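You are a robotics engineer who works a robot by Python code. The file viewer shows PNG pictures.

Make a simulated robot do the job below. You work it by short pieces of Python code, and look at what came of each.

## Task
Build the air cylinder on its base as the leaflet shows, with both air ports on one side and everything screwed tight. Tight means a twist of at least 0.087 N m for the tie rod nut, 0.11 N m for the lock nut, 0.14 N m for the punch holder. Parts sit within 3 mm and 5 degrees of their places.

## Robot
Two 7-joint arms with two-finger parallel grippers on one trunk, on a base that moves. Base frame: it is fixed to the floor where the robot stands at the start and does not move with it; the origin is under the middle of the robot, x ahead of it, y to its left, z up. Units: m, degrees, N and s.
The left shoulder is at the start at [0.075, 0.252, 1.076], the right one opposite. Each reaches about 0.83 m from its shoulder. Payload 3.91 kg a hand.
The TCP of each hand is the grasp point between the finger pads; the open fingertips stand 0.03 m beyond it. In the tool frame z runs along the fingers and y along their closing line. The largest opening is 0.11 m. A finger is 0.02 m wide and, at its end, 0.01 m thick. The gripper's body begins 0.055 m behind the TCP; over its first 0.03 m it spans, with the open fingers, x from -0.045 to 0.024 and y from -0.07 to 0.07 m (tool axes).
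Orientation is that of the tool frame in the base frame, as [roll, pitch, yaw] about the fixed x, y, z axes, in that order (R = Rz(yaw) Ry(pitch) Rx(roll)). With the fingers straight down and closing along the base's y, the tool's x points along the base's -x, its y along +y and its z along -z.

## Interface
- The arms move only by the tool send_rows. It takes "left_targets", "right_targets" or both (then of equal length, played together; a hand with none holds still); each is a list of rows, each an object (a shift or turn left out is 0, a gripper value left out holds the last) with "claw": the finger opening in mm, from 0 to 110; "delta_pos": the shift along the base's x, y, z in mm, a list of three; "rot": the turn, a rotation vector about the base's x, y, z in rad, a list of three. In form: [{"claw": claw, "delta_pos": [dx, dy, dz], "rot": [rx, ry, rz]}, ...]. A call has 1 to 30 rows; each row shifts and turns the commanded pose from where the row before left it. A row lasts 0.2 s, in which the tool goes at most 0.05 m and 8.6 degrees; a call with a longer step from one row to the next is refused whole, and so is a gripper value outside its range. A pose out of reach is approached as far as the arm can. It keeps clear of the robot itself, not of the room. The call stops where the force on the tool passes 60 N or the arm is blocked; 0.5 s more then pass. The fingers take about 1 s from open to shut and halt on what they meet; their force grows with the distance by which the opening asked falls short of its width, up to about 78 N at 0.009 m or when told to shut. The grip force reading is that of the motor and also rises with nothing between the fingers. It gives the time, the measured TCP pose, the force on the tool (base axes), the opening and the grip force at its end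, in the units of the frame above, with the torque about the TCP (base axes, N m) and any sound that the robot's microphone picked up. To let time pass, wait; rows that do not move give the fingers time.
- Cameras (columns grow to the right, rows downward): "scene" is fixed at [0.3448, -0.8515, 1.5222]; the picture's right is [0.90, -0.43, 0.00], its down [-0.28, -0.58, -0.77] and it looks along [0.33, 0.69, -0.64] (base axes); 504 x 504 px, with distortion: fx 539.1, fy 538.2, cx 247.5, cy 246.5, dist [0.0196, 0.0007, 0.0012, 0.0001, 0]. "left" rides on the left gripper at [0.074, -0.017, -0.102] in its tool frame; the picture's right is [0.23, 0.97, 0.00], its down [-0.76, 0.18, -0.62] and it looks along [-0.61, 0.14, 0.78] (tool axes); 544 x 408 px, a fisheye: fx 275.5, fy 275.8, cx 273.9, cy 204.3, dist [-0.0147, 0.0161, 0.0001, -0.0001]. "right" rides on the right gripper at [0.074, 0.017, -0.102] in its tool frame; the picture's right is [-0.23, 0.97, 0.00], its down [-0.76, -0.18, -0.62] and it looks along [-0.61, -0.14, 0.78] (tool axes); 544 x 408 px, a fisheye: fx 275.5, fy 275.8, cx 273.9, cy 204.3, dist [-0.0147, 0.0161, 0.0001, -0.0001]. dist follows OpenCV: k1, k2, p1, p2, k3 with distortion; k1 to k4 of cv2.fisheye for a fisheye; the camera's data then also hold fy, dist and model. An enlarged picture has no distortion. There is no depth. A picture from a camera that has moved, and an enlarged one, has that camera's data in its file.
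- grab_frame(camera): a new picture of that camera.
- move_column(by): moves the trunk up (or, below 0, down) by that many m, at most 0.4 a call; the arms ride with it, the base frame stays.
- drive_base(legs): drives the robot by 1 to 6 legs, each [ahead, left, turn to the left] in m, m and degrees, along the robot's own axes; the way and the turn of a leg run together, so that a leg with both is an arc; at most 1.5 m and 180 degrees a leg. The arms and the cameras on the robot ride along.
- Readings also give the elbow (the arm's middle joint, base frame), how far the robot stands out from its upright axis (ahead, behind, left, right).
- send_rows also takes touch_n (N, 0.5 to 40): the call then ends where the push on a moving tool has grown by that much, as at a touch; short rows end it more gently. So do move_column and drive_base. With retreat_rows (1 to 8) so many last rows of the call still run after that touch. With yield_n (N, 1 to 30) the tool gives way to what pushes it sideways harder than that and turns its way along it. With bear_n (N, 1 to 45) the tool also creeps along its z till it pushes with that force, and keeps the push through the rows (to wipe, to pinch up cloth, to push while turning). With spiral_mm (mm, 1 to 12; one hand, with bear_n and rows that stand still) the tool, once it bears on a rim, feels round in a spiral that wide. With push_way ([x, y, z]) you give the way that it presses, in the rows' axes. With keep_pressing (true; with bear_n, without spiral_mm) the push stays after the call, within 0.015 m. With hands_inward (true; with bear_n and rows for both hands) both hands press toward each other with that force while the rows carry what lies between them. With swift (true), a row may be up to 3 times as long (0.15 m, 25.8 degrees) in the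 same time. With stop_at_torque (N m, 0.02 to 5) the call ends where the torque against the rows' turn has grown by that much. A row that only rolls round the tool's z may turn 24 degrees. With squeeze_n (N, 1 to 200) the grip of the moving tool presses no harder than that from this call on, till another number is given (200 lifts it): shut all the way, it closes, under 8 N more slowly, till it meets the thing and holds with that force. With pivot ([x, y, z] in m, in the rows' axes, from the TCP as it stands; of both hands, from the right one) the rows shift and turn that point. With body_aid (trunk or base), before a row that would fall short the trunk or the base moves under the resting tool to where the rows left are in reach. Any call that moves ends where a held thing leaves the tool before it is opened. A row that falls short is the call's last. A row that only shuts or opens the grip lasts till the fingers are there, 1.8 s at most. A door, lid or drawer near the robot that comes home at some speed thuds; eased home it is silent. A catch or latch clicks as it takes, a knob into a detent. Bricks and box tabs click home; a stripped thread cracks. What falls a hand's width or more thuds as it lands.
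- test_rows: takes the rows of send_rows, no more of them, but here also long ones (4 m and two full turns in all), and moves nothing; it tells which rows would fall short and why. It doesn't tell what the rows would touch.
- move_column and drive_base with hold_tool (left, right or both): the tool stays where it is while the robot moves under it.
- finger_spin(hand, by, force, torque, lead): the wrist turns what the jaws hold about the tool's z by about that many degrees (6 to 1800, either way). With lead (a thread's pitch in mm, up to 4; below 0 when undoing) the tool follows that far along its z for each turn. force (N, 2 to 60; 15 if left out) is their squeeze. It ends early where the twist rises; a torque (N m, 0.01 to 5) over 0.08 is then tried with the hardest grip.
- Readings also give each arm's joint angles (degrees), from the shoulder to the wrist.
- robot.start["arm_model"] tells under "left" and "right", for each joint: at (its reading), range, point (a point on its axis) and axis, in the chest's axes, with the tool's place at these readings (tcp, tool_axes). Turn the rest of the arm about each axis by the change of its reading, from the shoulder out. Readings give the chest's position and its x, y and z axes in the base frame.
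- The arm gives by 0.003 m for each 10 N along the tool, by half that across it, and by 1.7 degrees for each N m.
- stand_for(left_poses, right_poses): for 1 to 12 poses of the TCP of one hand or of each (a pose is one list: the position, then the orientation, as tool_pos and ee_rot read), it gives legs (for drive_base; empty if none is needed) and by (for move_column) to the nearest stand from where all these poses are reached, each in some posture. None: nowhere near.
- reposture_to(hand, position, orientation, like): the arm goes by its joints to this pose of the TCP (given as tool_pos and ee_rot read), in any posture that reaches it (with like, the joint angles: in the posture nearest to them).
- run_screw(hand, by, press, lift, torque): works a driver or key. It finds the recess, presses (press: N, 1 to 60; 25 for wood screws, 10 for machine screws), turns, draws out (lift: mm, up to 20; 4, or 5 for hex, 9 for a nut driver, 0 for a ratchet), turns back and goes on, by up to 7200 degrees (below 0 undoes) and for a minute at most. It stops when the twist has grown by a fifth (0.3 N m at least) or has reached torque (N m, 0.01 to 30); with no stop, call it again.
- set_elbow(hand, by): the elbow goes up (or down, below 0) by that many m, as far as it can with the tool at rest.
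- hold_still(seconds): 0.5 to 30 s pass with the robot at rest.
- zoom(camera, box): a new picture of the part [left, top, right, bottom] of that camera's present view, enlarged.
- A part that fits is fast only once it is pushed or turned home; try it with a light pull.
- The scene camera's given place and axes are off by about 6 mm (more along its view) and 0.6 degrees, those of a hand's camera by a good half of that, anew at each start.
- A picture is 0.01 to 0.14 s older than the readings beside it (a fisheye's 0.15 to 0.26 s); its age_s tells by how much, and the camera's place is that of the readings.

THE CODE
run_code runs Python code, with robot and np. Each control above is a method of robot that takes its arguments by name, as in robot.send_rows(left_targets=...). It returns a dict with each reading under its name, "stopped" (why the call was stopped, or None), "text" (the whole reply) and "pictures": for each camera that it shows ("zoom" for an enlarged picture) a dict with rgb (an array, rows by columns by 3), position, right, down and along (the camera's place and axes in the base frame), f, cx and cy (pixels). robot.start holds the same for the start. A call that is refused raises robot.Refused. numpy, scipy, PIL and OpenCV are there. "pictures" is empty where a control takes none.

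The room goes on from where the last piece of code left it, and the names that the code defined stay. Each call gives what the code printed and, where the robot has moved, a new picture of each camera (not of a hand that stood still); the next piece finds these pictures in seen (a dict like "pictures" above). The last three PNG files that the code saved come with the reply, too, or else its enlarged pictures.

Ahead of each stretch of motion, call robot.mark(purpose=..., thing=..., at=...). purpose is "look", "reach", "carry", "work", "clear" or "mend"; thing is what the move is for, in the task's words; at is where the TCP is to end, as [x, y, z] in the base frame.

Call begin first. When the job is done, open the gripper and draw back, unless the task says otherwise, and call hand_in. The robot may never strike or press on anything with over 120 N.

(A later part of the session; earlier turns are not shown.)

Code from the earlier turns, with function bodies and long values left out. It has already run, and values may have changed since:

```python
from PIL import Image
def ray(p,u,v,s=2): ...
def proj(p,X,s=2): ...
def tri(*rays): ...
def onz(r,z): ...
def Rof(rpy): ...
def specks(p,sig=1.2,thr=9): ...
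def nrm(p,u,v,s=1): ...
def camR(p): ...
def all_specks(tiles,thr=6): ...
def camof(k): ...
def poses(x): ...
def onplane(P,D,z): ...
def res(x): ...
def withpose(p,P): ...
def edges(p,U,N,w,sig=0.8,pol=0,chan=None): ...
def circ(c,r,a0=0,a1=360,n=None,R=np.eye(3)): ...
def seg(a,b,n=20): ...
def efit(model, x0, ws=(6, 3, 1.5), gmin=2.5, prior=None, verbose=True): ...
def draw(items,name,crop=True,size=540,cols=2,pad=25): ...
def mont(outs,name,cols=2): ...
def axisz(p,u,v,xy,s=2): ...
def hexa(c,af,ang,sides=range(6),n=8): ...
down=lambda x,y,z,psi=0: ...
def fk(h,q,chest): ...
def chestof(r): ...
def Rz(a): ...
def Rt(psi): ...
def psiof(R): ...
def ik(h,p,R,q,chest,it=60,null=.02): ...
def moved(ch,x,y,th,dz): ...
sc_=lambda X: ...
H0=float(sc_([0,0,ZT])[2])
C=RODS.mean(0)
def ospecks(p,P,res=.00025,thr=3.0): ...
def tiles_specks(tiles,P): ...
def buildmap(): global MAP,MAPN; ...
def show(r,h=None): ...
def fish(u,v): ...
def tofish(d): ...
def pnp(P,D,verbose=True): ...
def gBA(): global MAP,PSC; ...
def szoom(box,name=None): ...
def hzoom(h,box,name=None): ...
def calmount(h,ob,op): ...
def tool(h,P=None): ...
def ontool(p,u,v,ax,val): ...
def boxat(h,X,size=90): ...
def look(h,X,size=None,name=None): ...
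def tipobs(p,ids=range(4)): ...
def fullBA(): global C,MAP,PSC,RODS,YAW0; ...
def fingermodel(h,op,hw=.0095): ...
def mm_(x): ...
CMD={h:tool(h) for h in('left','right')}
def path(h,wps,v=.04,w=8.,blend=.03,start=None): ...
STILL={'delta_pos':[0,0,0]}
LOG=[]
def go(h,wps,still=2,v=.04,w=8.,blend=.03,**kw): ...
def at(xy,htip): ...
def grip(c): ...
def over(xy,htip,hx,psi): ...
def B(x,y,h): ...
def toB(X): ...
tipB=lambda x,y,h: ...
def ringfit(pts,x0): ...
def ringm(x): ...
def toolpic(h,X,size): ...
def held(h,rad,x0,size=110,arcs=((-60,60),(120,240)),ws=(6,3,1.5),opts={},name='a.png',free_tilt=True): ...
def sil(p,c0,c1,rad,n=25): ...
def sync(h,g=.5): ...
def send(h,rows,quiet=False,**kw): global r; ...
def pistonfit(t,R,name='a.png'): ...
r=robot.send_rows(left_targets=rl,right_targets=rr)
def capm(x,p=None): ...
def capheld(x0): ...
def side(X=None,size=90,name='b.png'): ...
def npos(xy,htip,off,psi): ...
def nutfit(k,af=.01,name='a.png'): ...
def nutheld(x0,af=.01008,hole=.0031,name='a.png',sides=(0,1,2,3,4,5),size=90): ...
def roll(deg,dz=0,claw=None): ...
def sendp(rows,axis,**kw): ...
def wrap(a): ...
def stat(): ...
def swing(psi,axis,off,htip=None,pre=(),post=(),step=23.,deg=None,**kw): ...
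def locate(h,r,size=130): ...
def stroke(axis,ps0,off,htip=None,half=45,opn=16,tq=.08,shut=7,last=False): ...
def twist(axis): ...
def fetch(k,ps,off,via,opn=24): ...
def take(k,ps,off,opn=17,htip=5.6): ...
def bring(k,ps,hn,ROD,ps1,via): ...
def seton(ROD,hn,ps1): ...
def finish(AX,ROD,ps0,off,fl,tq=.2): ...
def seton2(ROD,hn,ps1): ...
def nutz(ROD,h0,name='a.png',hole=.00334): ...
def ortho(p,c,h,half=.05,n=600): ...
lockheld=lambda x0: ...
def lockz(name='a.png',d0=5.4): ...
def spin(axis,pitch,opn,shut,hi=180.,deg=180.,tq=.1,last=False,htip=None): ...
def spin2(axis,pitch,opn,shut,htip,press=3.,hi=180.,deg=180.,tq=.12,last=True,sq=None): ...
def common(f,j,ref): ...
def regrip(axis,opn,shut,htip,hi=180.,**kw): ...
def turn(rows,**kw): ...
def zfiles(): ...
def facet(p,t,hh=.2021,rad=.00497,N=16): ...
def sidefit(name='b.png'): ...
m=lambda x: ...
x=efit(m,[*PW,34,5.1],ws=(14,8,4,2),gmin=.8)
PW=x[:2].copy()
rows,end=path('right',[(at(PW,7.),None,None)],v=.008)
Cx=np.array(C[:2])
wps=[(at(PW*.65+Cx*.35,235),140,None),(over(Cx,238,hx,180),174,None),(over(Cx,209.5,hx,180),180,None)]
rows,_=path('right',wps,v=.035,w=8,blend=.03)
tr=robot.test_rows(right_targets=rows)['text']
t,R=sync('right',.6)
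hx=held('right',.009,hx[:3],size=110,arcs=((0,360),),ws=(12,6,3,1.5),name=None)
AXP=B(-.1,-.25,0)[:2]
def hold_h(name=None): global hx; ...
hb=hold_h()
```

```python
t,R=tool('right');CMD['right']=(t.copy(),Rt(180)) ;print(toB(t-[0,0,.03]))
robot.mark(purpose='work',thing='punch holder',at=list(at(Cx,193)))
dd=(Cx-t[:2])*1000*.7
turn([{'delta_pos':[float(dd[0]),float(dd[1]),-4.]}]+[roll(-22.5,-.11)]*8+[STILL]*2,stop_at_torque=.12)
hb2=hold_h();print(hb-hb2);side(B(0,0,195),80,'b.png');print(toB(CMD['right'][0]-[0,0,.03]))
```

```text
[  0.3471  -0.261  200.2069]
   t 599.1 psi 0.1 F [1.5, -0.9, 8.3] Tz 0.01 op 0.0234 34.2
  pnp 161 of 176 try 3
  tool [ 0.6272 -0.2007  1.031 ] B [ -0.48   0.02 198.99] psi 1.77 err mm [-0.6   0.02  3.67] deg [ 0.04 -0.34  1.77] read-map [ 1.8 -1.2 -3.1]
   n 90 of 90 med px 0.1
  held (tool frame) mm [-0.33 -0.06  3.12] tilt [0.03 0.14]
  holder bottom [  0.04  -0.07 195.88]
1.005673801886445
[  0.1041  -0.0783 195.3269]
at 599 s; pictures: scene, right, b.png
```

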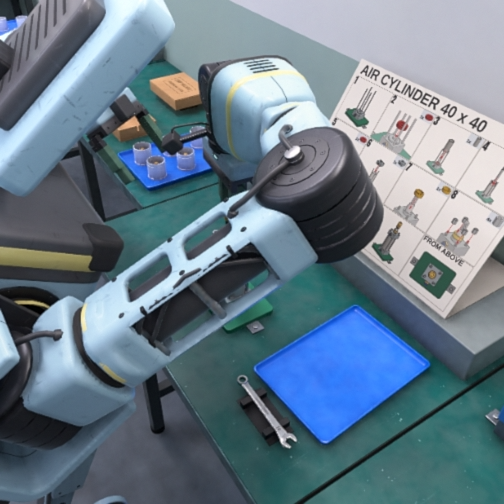

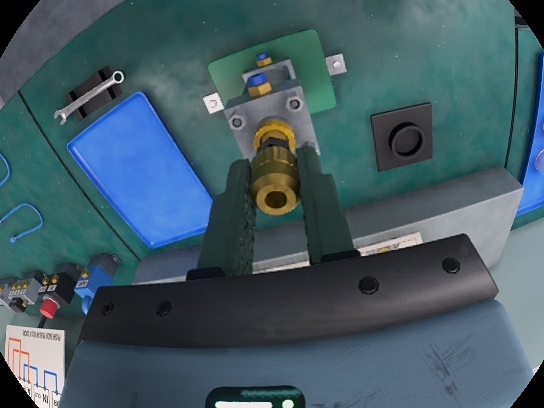

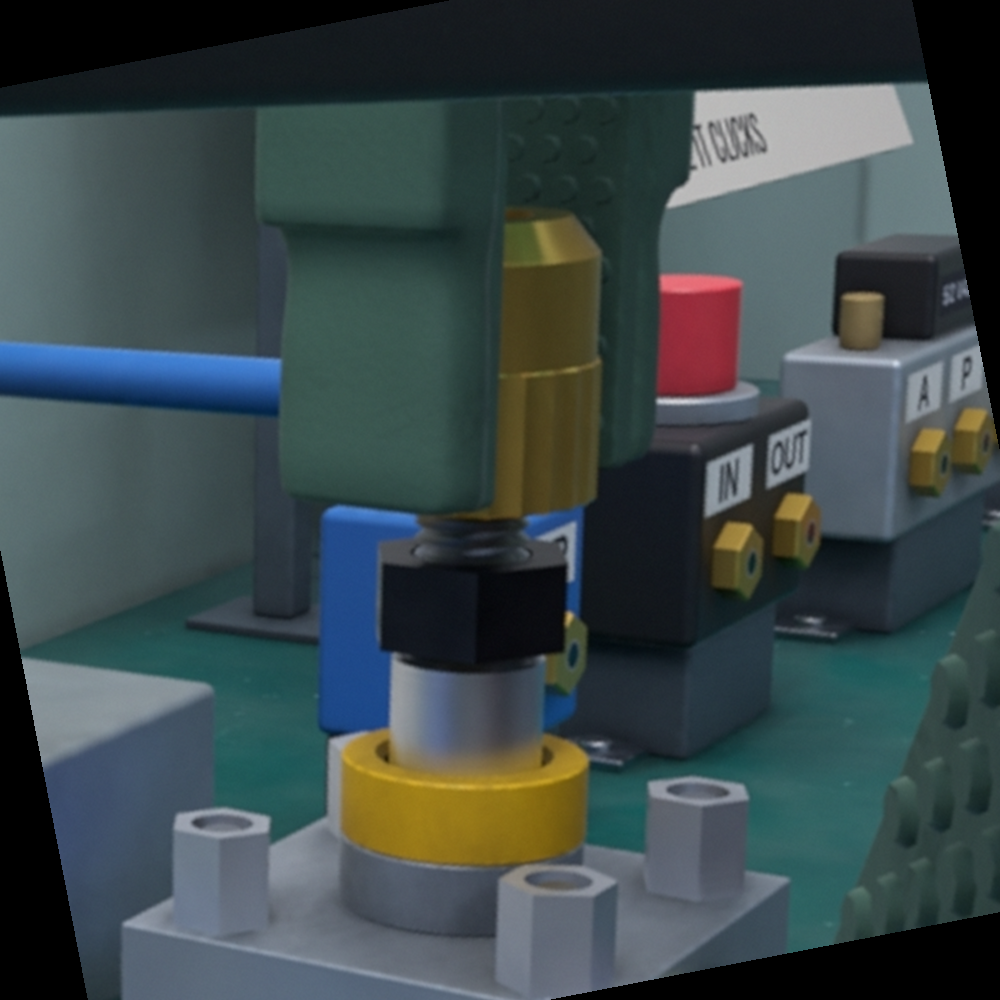

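```python
AX=CMD['right'][0][:2].copy();hb=hb2
for i in range(6):
    ok=spin2(AX,1.75,32,17,hb+3.,press=4.,hi=190,deg=190,tq=.1)
    hb2=hold_h();adv=hb-hb2;print('advance',round(adv,2));hb=hb2
    if not ok or adv<.55: break
side(B(0,0,190),80,'b.png');
```

```text
t 603.1 psi -170.1 F [-0.3, 0.1, -0.8] Tz 0.01 op 0.0237 35.6
   t 605.6 psi -0.1 F [1.3, -1.2, 9.0] Tz 0.03 op 0.0234 38.0
  pnp 169 of 191 try 1
  tool [ 0.6274 -0.2009  1.0299] B [ -0.34  -0.18 197.89] psi 1.14 err mm [-0.43 -0.15  3.94] deg [-0.03 -0.39  1.14] read-map [ 2.1 -0.6 -3.3]
   n 90 of 90 med px 0.1
  held (tool frame) mm [ 0.08 -0.05  2.78] tilt [-0.11  0.11]
  holder bottom [ -0.2   -0.26 195.11]
advance 0.77
   t 609.4 psi -170.2 F [0.0, -0.5, 0.3] Tz -0.01 op 0.0239 36.2
   t 611.9 psi -0.2 F [1.2, -0.7, 8.4] Tz 0.0 op 0.0239 35.7
  pnp 172 of 190 try 3
  tool [ 0.6273 -0.201   1.0288] B [ -0.44  -0.29 196.86] psi 1.07 err mm [-0.51 -0.28  3.67] deg [ 0.2  -0.19  1.07] read-map [ 2.1 -0.7 -4. ]
   n 91 of 90 med px 0.1
  held (tool frame) mm [-0.36  0.01  2.7 ] tilt [0.07 0.06]
  holder bottom [  0.04  -0.22 194.16]
advance 0.95
   t 615.7 psi -170.2 F [0.3, 0.1, -0.8] Tz 0.02 op 0.0239 36.6
   t 618.2 psi -0.2 F [1.2, -1.5, 7.9] Tz 0.01 op 0.0239 36.7
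  pnp 179 of 198 try 1
  tool [ 0.6275 -0.2007  1.028 ] B [ -0.17  -0.02 196.04] psi 1.21 err mm [-0.28  0.02  3.8 ] deg [ 0.12 -0.18  1.21] read-map [ 1.5 -0.2 -3.4]
   n 91 of 90 med px 0.1
  held (tool frame) mm [-0.36  0.01  2.8 ] tilt [0.08 0.11]
  holder bottom [  0.29   0.01 193.23]
advance 0.93
   t 622.0 psi -170.5 F [-1.0, 0.1, 0.6] Tz 0.01 op 0.0233 35.0
   t 624.5 psi 0.0 F [1.7, -3.0, 9.5] Tz 0.01 op 0.0233 39.0
  pnp 175 of 194 try 1
  tool [ 0.6274 -0.2008  1.0268] B [ -0.32  -0.08 194.85] psi 1.23 err mm [-0.42 -0.06  3.54] deg [ 0.07 -0.28  1.23] read-map [ 1.5 -0.3 -3.1]
   n 91 of 90 med px 0.08
  held (tool frame) mm [-0.02 -0.02  2.55] tilt [0.03 0.01]
  holder bottom [ -0.15  -0.08 192.29]
advance 0.94
   t 628.3 psi -170.2 F [0.2, -0.9, -0.7] Tz 0.03 op 0.0239 36.0
   t 630.8 psi -0.1 F [0.7, -2.1, 8.7] Tz -0.01 op 0.0237 35.8
  pnp 174 of 188 try 1
  tool [ 0.6271 -0.2007  1.0255] B [ -0.62   0.05 193.53] psi 1.27 err mm [-0.73  0.03  3.16] deg [ 0.06 -0.31  1.28] read-map [ 1.3  0.1 -3.3]
   n 91 of 90 med px 0.13
  held (tool frame) mm [-0.44 -0.02  2.14] tilt [0.   0.07]
  holder bottom [ -0.01  -0.01 191.4 ]
advance 0.89
   t 634.6 psi -170.0 F [0.5, -0.2, 0.0] Tz 0.01 op 0.0243 36.1
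   t 637.1 psi 0.0 F [0.5, -0.8, 9.0] Tz 0.02 op 0.0243 36.3
  pnp 167 of 182 try 1
  tool [ 0.6274 -0.201   1.0243] B [ -0.36  -0.3  192.28] psi 1.31 err mm [-0.44 -0.28  2.81] deg [ 0.21 -0.29  1.31] read-map [ 1.6 -1.3 -3.9]
   n 91 of 90 med px 0.11
  held (tool frame) mm [0.02 0.04 1.74] tilt [0.08 0.03]
  holder bottom [ -0.21  -0.16 190.54]
advance 0.86
at 637 s; pictures: scene, right, b.png
```

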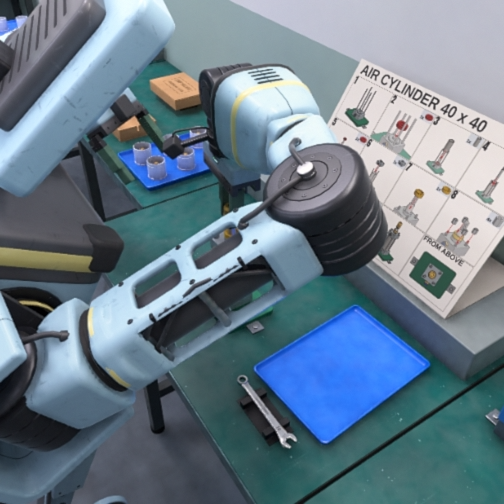

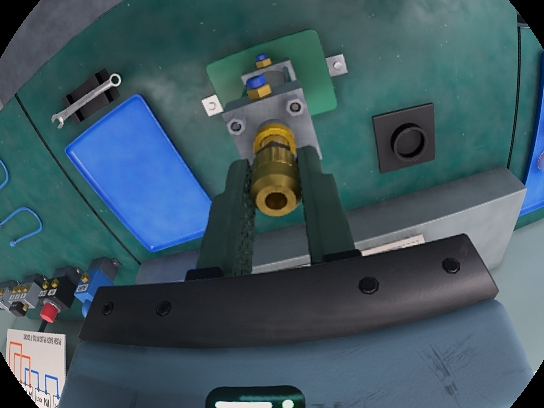

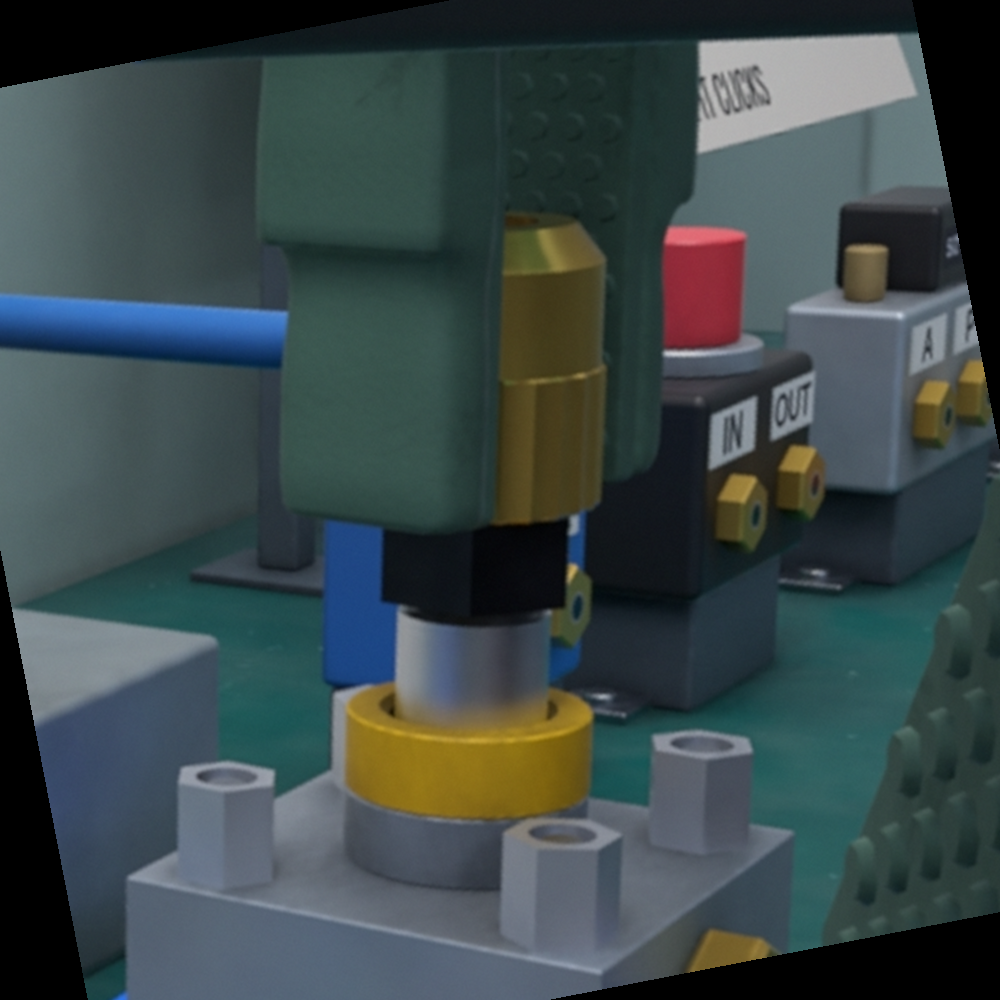

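```python
regrip(AX,32,0,hb+4.5,hi=195,squeeze_n=200)
ok=turn([roll(0,-4)]+[roll(-22,-.11)]*5+[roll(-4,-3)]*3,stop_at_torque=.2)
for i in range(3):
    if not ok or abs(r['right_ft_torque'][2])>.08: break
    ok=turn([roll(-3,-.015)]*(10 if i==0 else 5),stop_at_torque=.25)
hb=hold_h('a.png');show(r,'right');side(B(0,0,190),80,'b.png');
```

```text
t 640.7 psi -165.2 F [0.0, -0.2, 0.0] Tz -0.01 op 0.0233 78.6
   t 643.0 psi 72.9 F [1.4, -2.0, 27.0] Tz 0.11 op 0.0233 77.7
  pnp 114 of 141 try 1
  tool [ 0.6271 -0.2007  1.0251] B [ -0.59   0.04 193.15] psi 73.61 err mm [-0.7   0.03 11.66] deg [ 0.25 -0.58  0.61] read-map [ 1.4 -0.6 -3.4]
   n 92 of 90 med px 0.11
  held (tool frame) mm [-0.09 -0.08  3.43] tilt [-0.15  0.3 ]
  holder bottom [ -0.12   0.2  189.72]
right t 643.0 [0.6285, -0.2013, 1.0217] [-179.8, 0.3, -107.1] F [1.4, -2.0, 27.0] T [-0.14, 0.05, 0.11] op 0.0233 77.7 q [142.0, 18.5, -89.6, 101.8, 110.0, -92.6, 18.4]
at 643 s; pictures: scene, right, a.png, b.png
```

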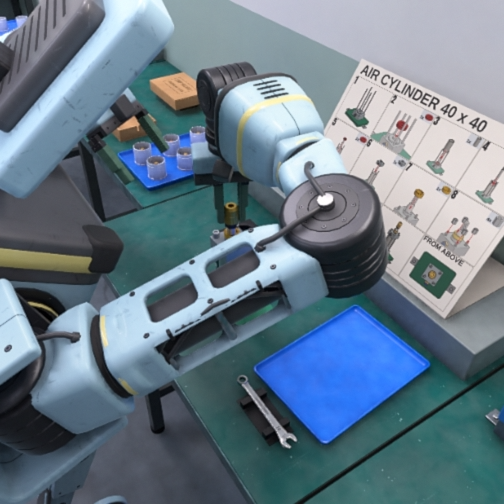

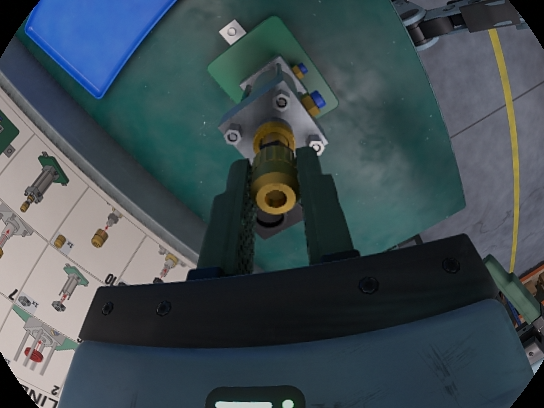

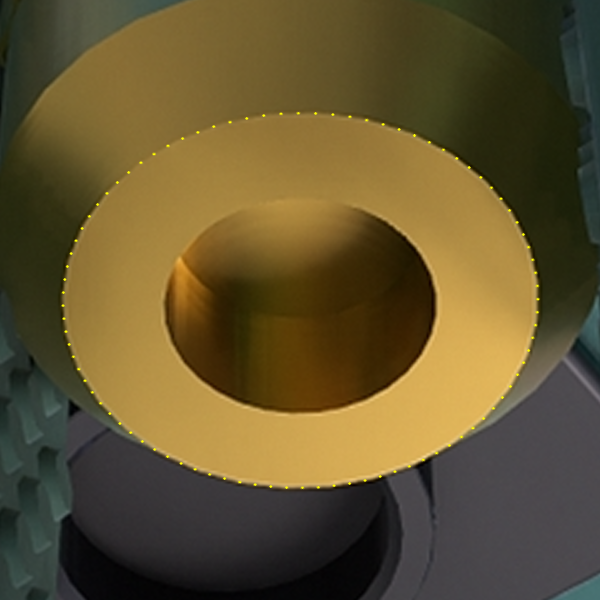

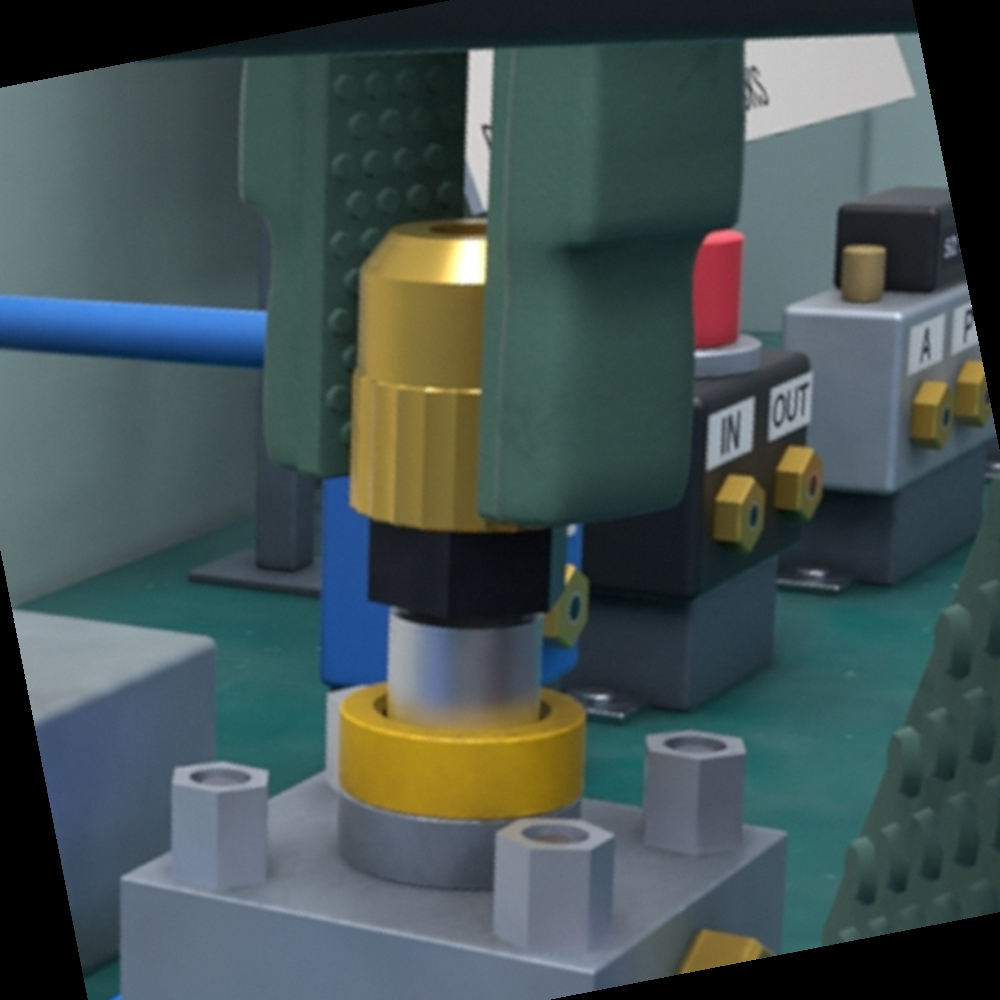

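```python
def nutang(a0,name=None):
    p=look('left',B(0,0,185),68)
    cam=np.array(p['position']);va=np.degrees(np.arctan2(*(cam[:2]-Cx)[::-1]));sd=np.array([-np.sin(np.radians(va)),np.cos(np.radians(va))])
    def m(x):
        o=[]
        for k in range(6):
            a=x[1]+30+60*k
            if abs(wrap(a0+30+60*k-va))<92:
                q=Cx+sd*x[0]/1000+.011*np.array([np.cos(np.radians(a)),np.sin(np.radians(a))])
                o.append((p,seg(np.array([*q,H0+.1815]),np.array([*q,H0+.186]),10),{}))
        return o
    x=efit(m,[0,a0],ws=(9,5,2),gmin=.5,verbose=False)
    if name: draw(m(x),name,size=600,pad=60)
    print('  lock nut',x.round(2));return x[1]
na=nutang(21,'c.png');ps0=psiof(tool('right')[1])
turn([roll(-2,-1.)]*2+[roll(-3,-.1)]*7,stop_at_torque=.2)
hb=hold_h();show(r,'right');side(B(0,0,190),80,'b.png');
```

```text
lock nut [-0.58 21.1 ]
   t 646.3 psi 48.4 F [1.2, -2.9, 33.2] Tz 0.18 op 0.0233 78.4
  pnp 141 of 161 try 9
  tool [ 0.6272 -0.2006  1.025 ] B [ -0.45   0.11 193.03] psi 51.16 err mm [-0.58  0.11 14.24] deg [ 0.2  -0.58  3.16] read-map [ 1.6 -0.7 -3.4]
   n 90 of 90 med px 0.1
  held (tool frame) mm [-0.23 -0.09  3.49] tilt [-0.1   0.57]
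  holder bottom [  0.12   0.29 189.54]
right t 646.3 [0.6288, -0.2013, 1.0216] [-179.8, 0.4, -131.6] F [1.2, -2.9, 33.2] T [-0.16, 0.02, 0.18] op 0.0233 78.4 q [144.0, 18.5, -92.2, 101.8, 111.5, -90.4, 42.0]
at 646 s; pictures: scene, right, c.png, b.png
```

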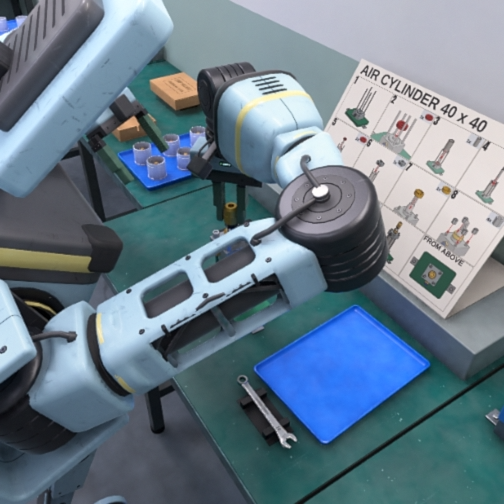

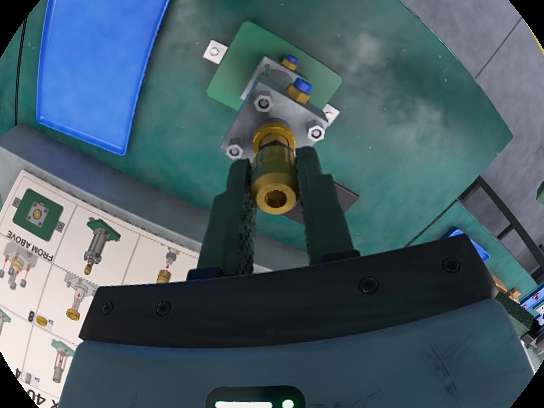

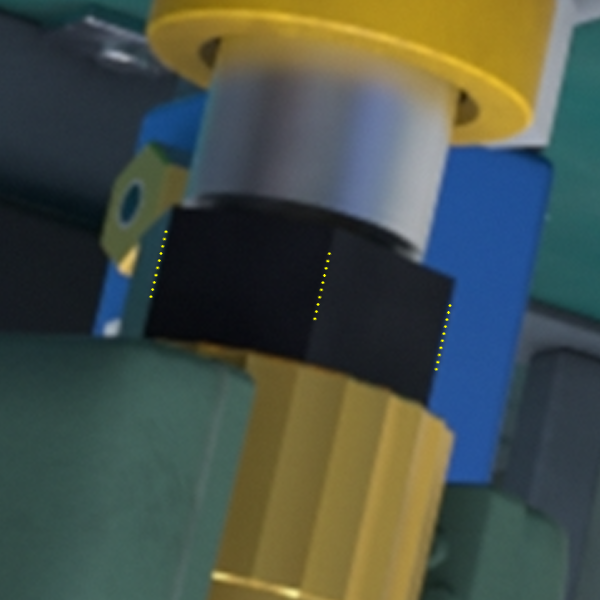

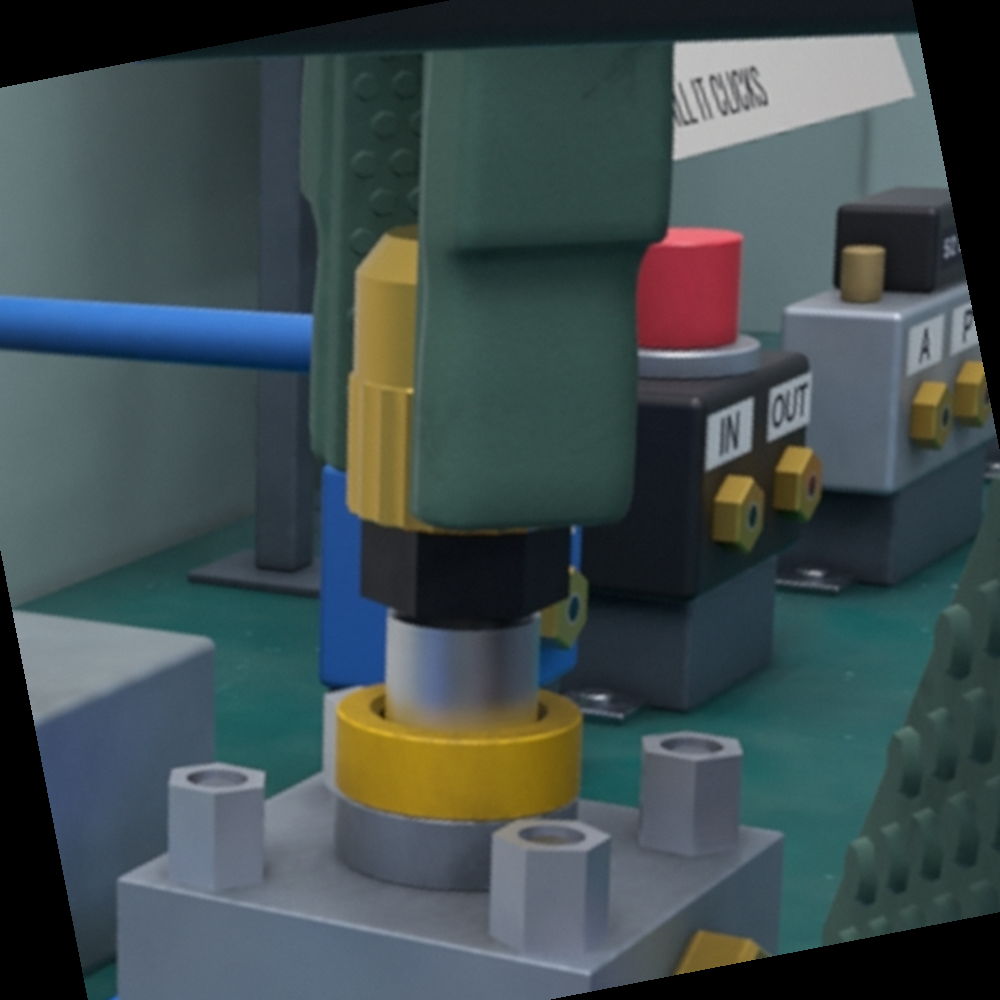

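```python
na1=nutang(na-17);ps1=psiof(tool('right')[1]);print('rel',(ps0-ps1)-(na-na1))
turn([roll(-1,-2.)]*2+[roll(-3,-.05)]*5,stop_at_torque=.25)
hb=hold_h();show(r,'right');side(B(0,0,190),80,'b.png');
```

```text
lock nut [-0.87  4.6 ]
rel 5.954211077181867
   t 647.9 psi 31.5 F [2.4, -2.7, 42.0] Tz 0.2 op 0.0233 77.7
  pnp 163 of 193 try 9
  tool [ 0.6272 -0.201   1.0248] B [ -0.56  -0.22 192.86] psi 34.28 err mm [-0.64 -0.22 18.32] deg [ 0.37 -0.9   3.28] read-map [ 1.5 -0.8 -3.4]
   n 91 of 90 med px 0.11
  held (tool frame) mm [-0.3  -0.04  3.31] tilt [-0.02  0.91]
  holder bottom [  0.27   0.04 189.56]
right t 647.9 [0.6287, -0.2018, 1.0214] [-179.9, 0.9, -148.5] F [2.4, -2.7, 42.0] T [-0.2, 0.05, 0.2] op 0.0233 77.7 q [145.0, 18.6, -93.4, 102.1, 111.9, -89.2, 58.7]
at 648 s; pictures: scene, right, b.png
```

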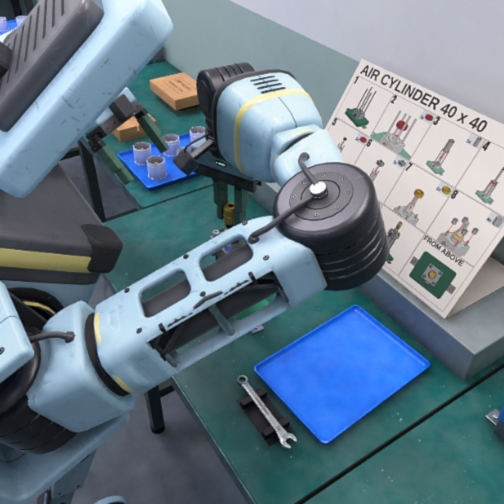

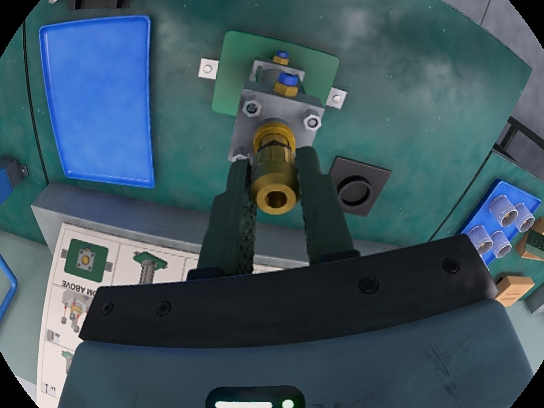

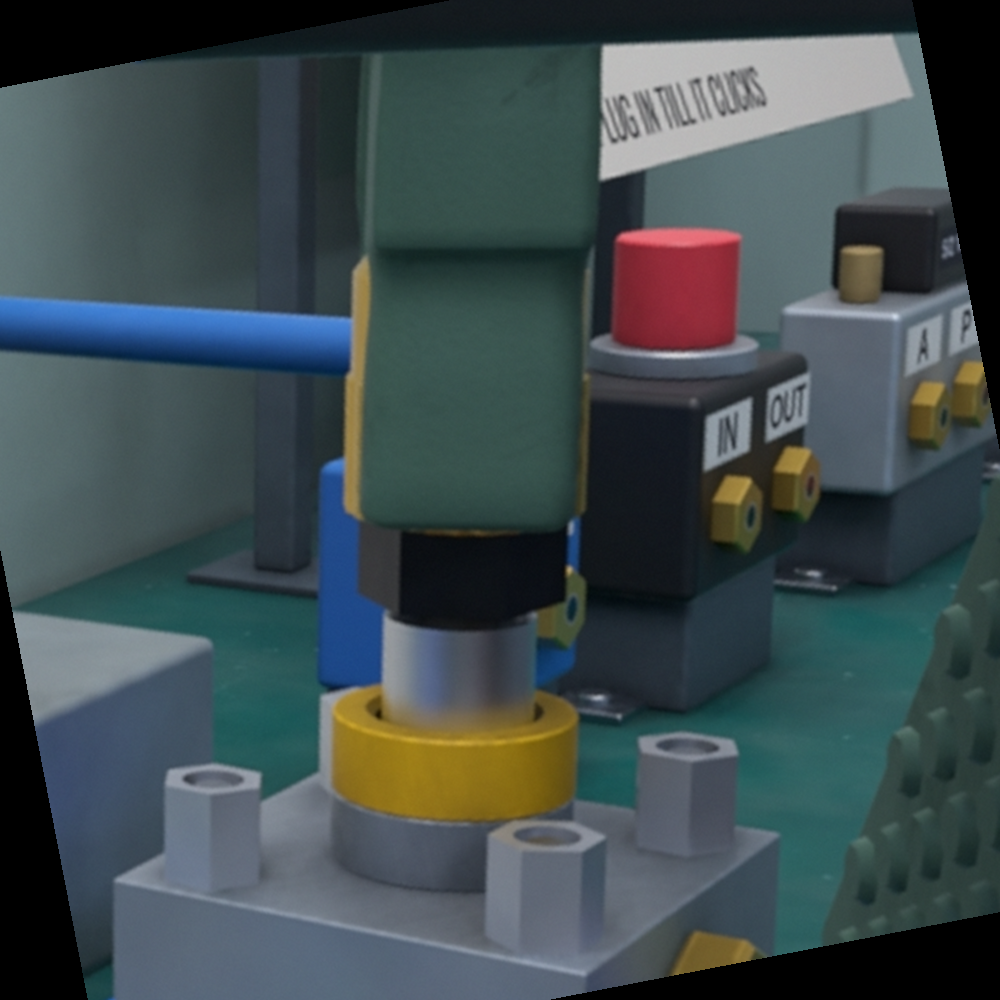

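```python
na2=nutang(na1-9);ps2=psiof(tool('right')[1]);print('rel',(ps1-ps2)-(na1-na2))
END=at([0.63,-0.36],290)
robot.mark(purpose='clear',thing='punch holder',at=list(END))
turn([roll(0,6),roll(0,6),roll(0,5.3),grip(50)])
t,R=sync('right',.8)
wps=[(at(Cx,275),None,None),(END,60,70)]
rows,_=path('right',wps,v=.035,w=8,blend=.03);tr=robot.test_rows(right_targets=rows)['text'];print(len(rows),tr[:200]);assert 'every row' in tr
go('right',wps,v=.035,w=8,blend=.03)
t,R=sync('right',.6)
p=look('scene',B(0,0,110),150);Image.fromarray(p['rgb']).resize((1000,1000),Image.LANCZOS).save('a.png')
side(B(0,0,185),80,'b.png')
p=look('left',B(0,0,110),220);Image.fromarray(p['rgb']).resize((1000,1000),Image.LANCZOS).rotate(191,Image.BICUBIC).save('c.png')
```

```text
lock nut [-1.36 -2.77]
rel 9.512935301345426
   t 648.9 psi 31.0 F [0.5, 0.1, -0.2] Tz 0.03 op 0.0501 0.1
  pnp 169 of 204 try 0
  tool [ 0.6268 -0.2006  1.0235] B [ -0.86   0.17 191.53] psi 31.04 err mm [-0.99  0.12 -0.31] deg [ 0.06 -0.45  0.04] read-map [ 2.  -1.2 -5.4]
8 every row is in reach
right t 651.0 [0.631, -0.3588, 1.1171] [179.5, -0.6, -120.3] F [0.0, 0.5, -0.5] T [-0.02, 0.01, 0.03] op 0.0698 0.1 q [149.1, 41.8, -82.2, 107.9, 119.4, -107.8, 19.9]
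  pnp 155 of 271 try 2
  tool [ 0.6301 -0.36    1.1206] B [ -18.03 -158.34  288.67] psi 59.79 err mm [ 0.1  -0.04 -1.33] deg [-0.08  0.48 -0.21] read-map [ 0.9  1.2 -3.5]
at 651 s; pictures: scene, right, a.png, b.png, c.png
```

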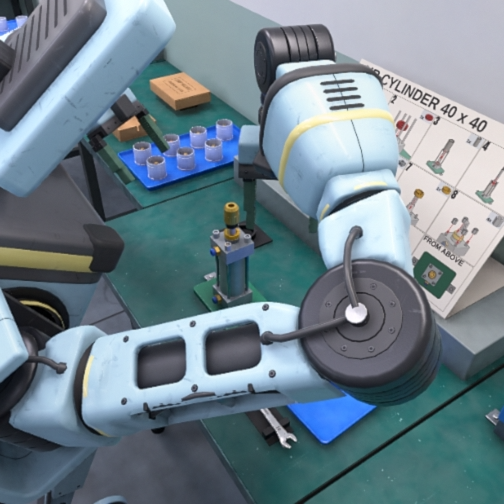

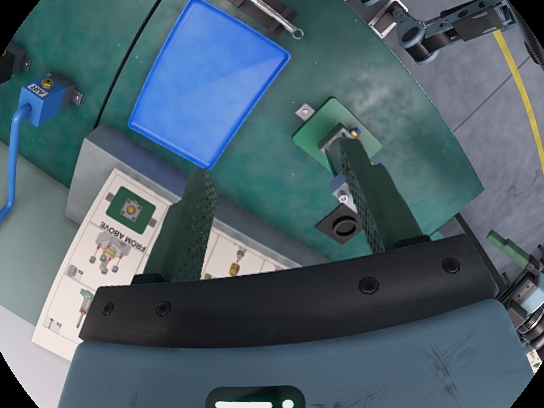

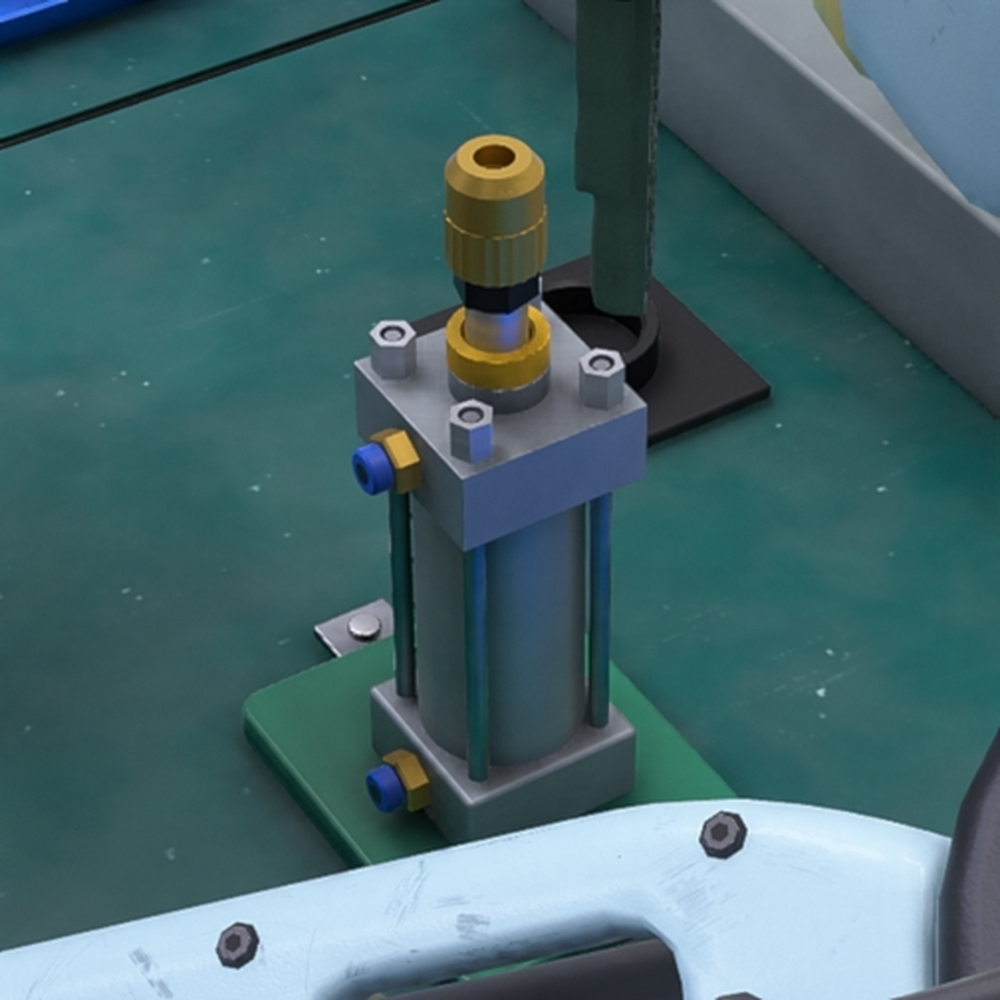

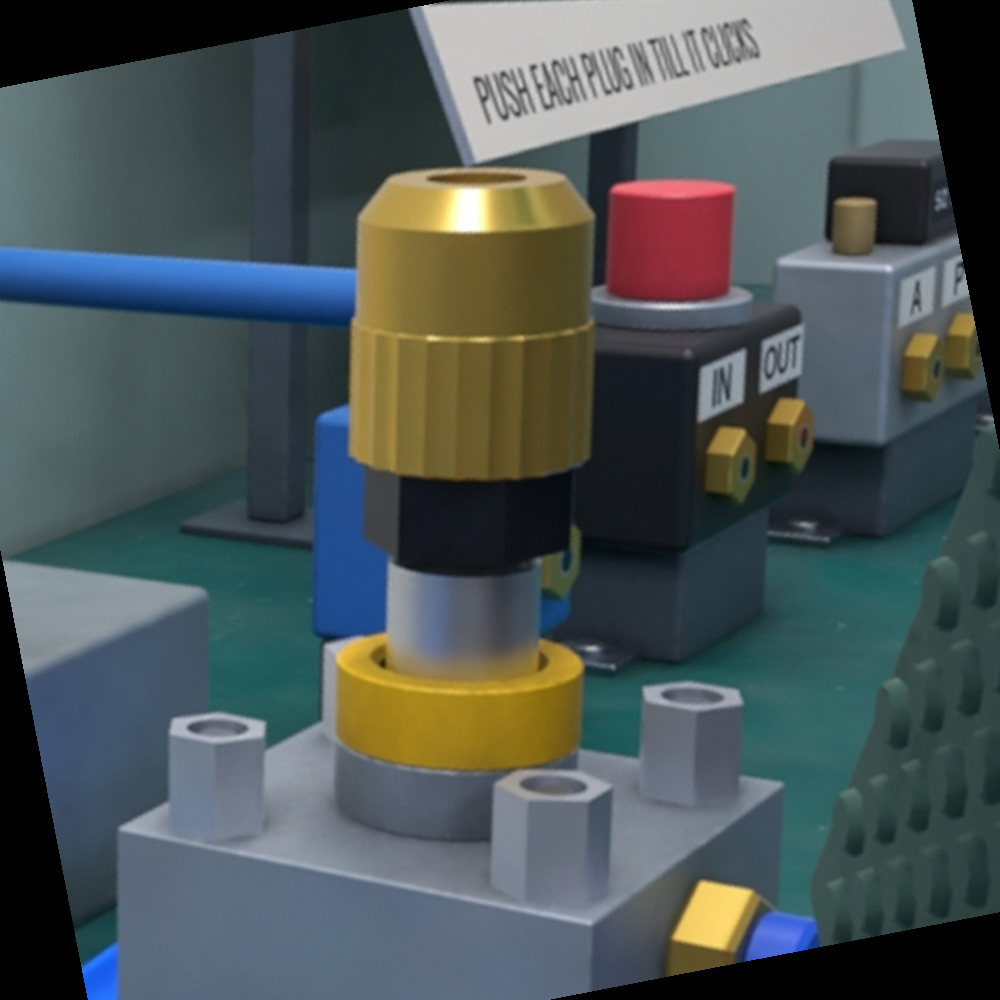

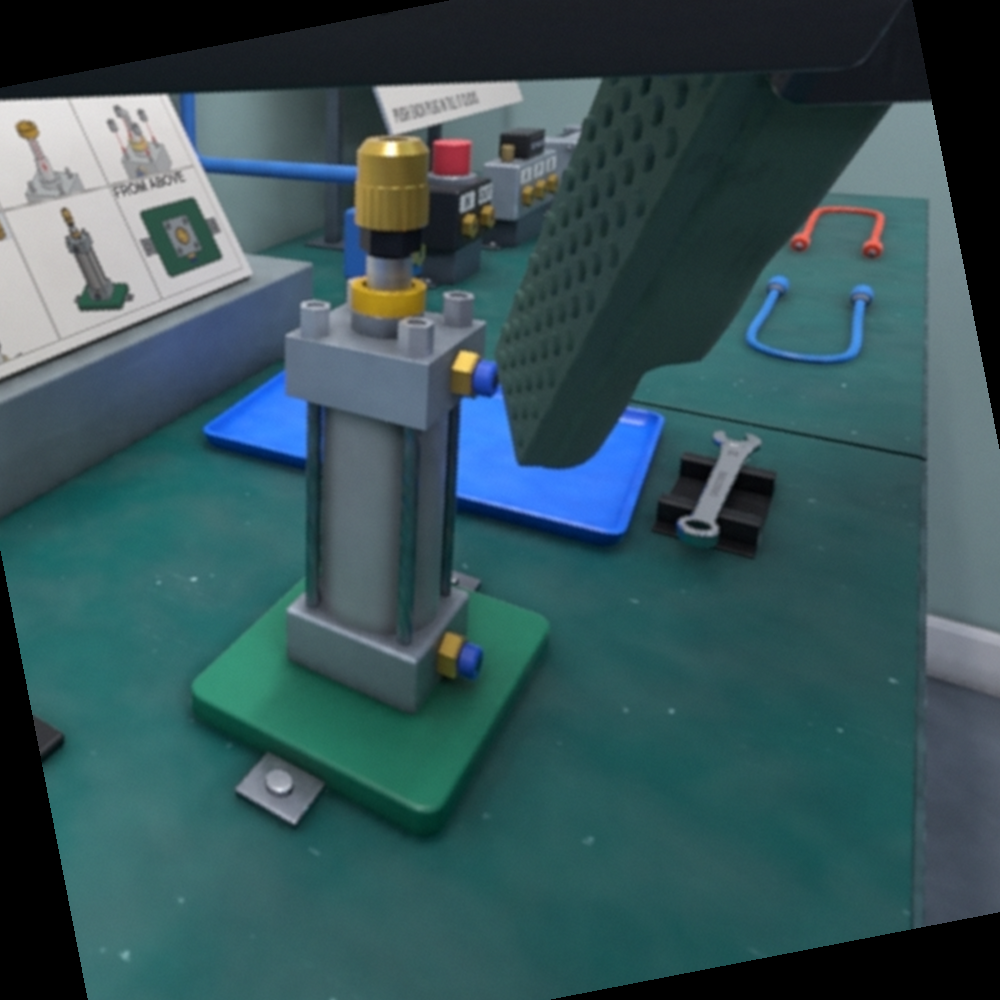

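```python
print([(l['time'],[x for x in l['text'].split('\n') if 'heard' in x]) for l in LOG if 'heard' in l['text']])
p=robot.grab_frame(camera='left')['pictures']['left'];Image.fromarray(p['rgb']).resize((1088,816),Image.LANCZOS).save('a.png')
q=look('left',B(0,0,110),220);n=q['rgb'].shape[0]
a=np.radians(191);v=np.array([110-500,255-500.]);u=np.array([np.cos(a)*v[0]-np.sin(a)*v[1],np.sin(a)*v[0]+np.cos(a)*v[1]]);u=(u+500)*n/1000
X=np.array(q['position'])+.6*(np.array(q['along'])+np.array(q['right'])*(u[0]-q['cx'])/q['f']+np.array(q['down'])*(u[1]-q['cy'])/q['f'])
p=look('left',X,40);Image.fromarray(p['rgb']).resize((1000,1000),Image.LANCZOS).rotate(175,Image.BICUBIC).save('b.png')
p=look('scene',B(0,0,215),60)
m=lambda x:[(p,circ(B(x[0],x[1],x[2]),.009),{})]
print('holder top',efit(m,[0,0,220],ws=(10,5,2),gmin=.8,prior=lambda x:np.array(x[:2])*10));show(r)
```

```text
[(14.2, ['heard: thud']), (116.7, ['heard: snap']), (549.0, ['heard: pop']), (552.6, ['heard: snap'])]
   n 92 of 90 med px 0.13
holder top [  0.1961  -0.0107 219.4474]
left t 651.0 [0.5414, 0.0089, 1.026] [180.0, 38.1, 130.4] F [-0.2, 0.1, 0.0] T [-0.02, -0.02, 0.02] op 0.11 0.1 q [128.4, 73.5, -72.5, 141.9, -78.9, 66.1, -165.0]
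right t 651.0 [0.631, -0.3588, 1.1171] [179.5, -0.6, -120.3] F [0.0, 0.5, -0.5] T [-0.02, 0.01, 0.03] op 0.0698 0.1 q [149.1, 41.8, -82.2, 107.9, 119.4, -107.8, 19.9]
at 651 s; pictures: a.png, b.png
```

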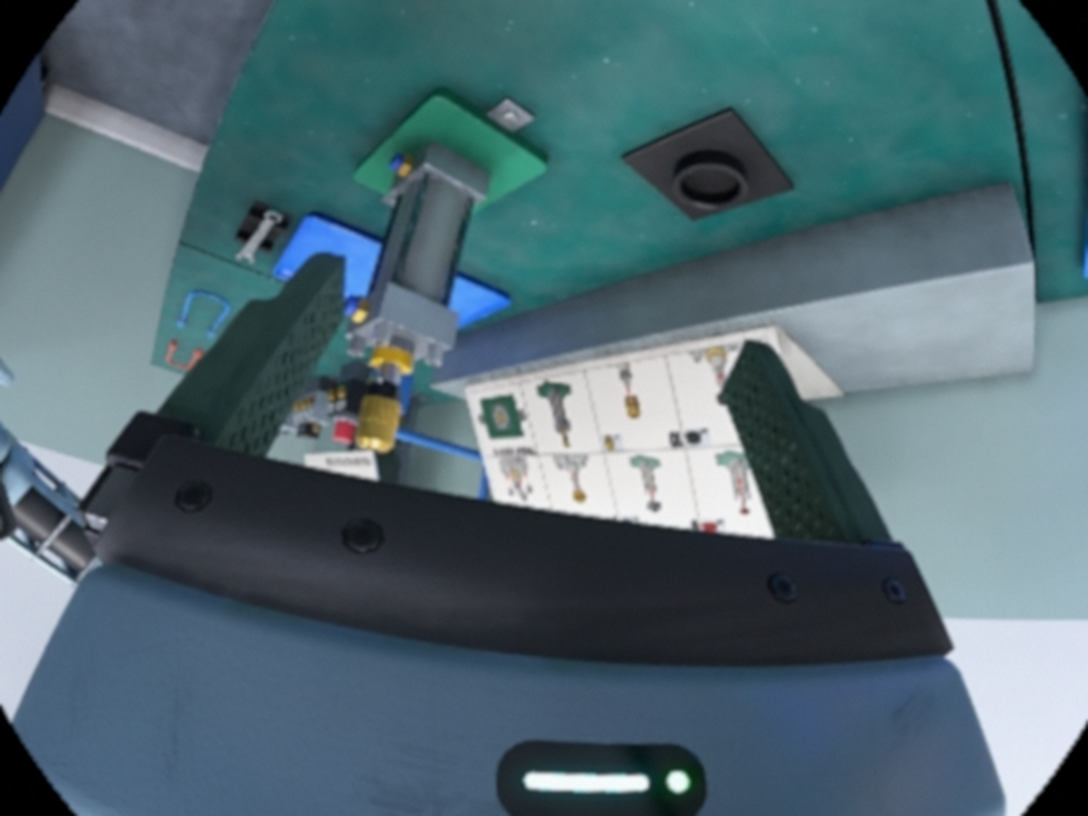

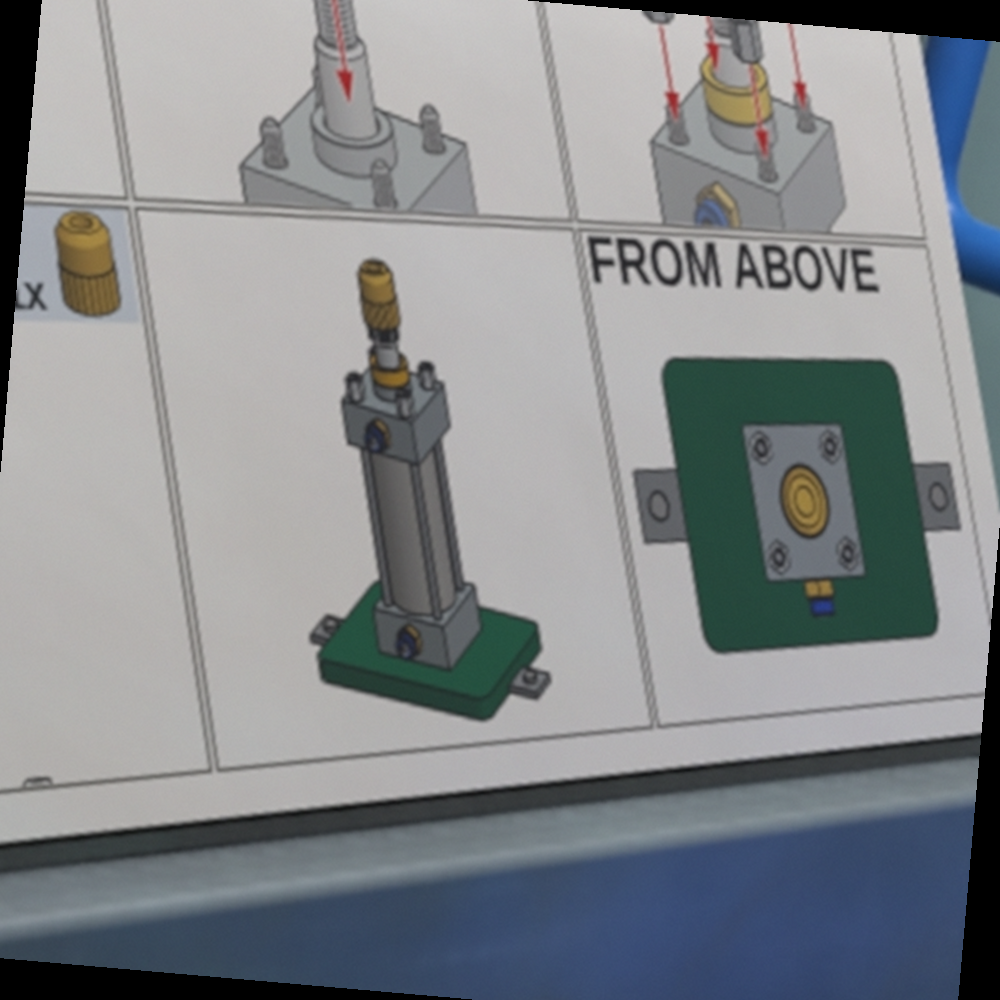

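Request:
hand_in()

```text
Handed in.
```

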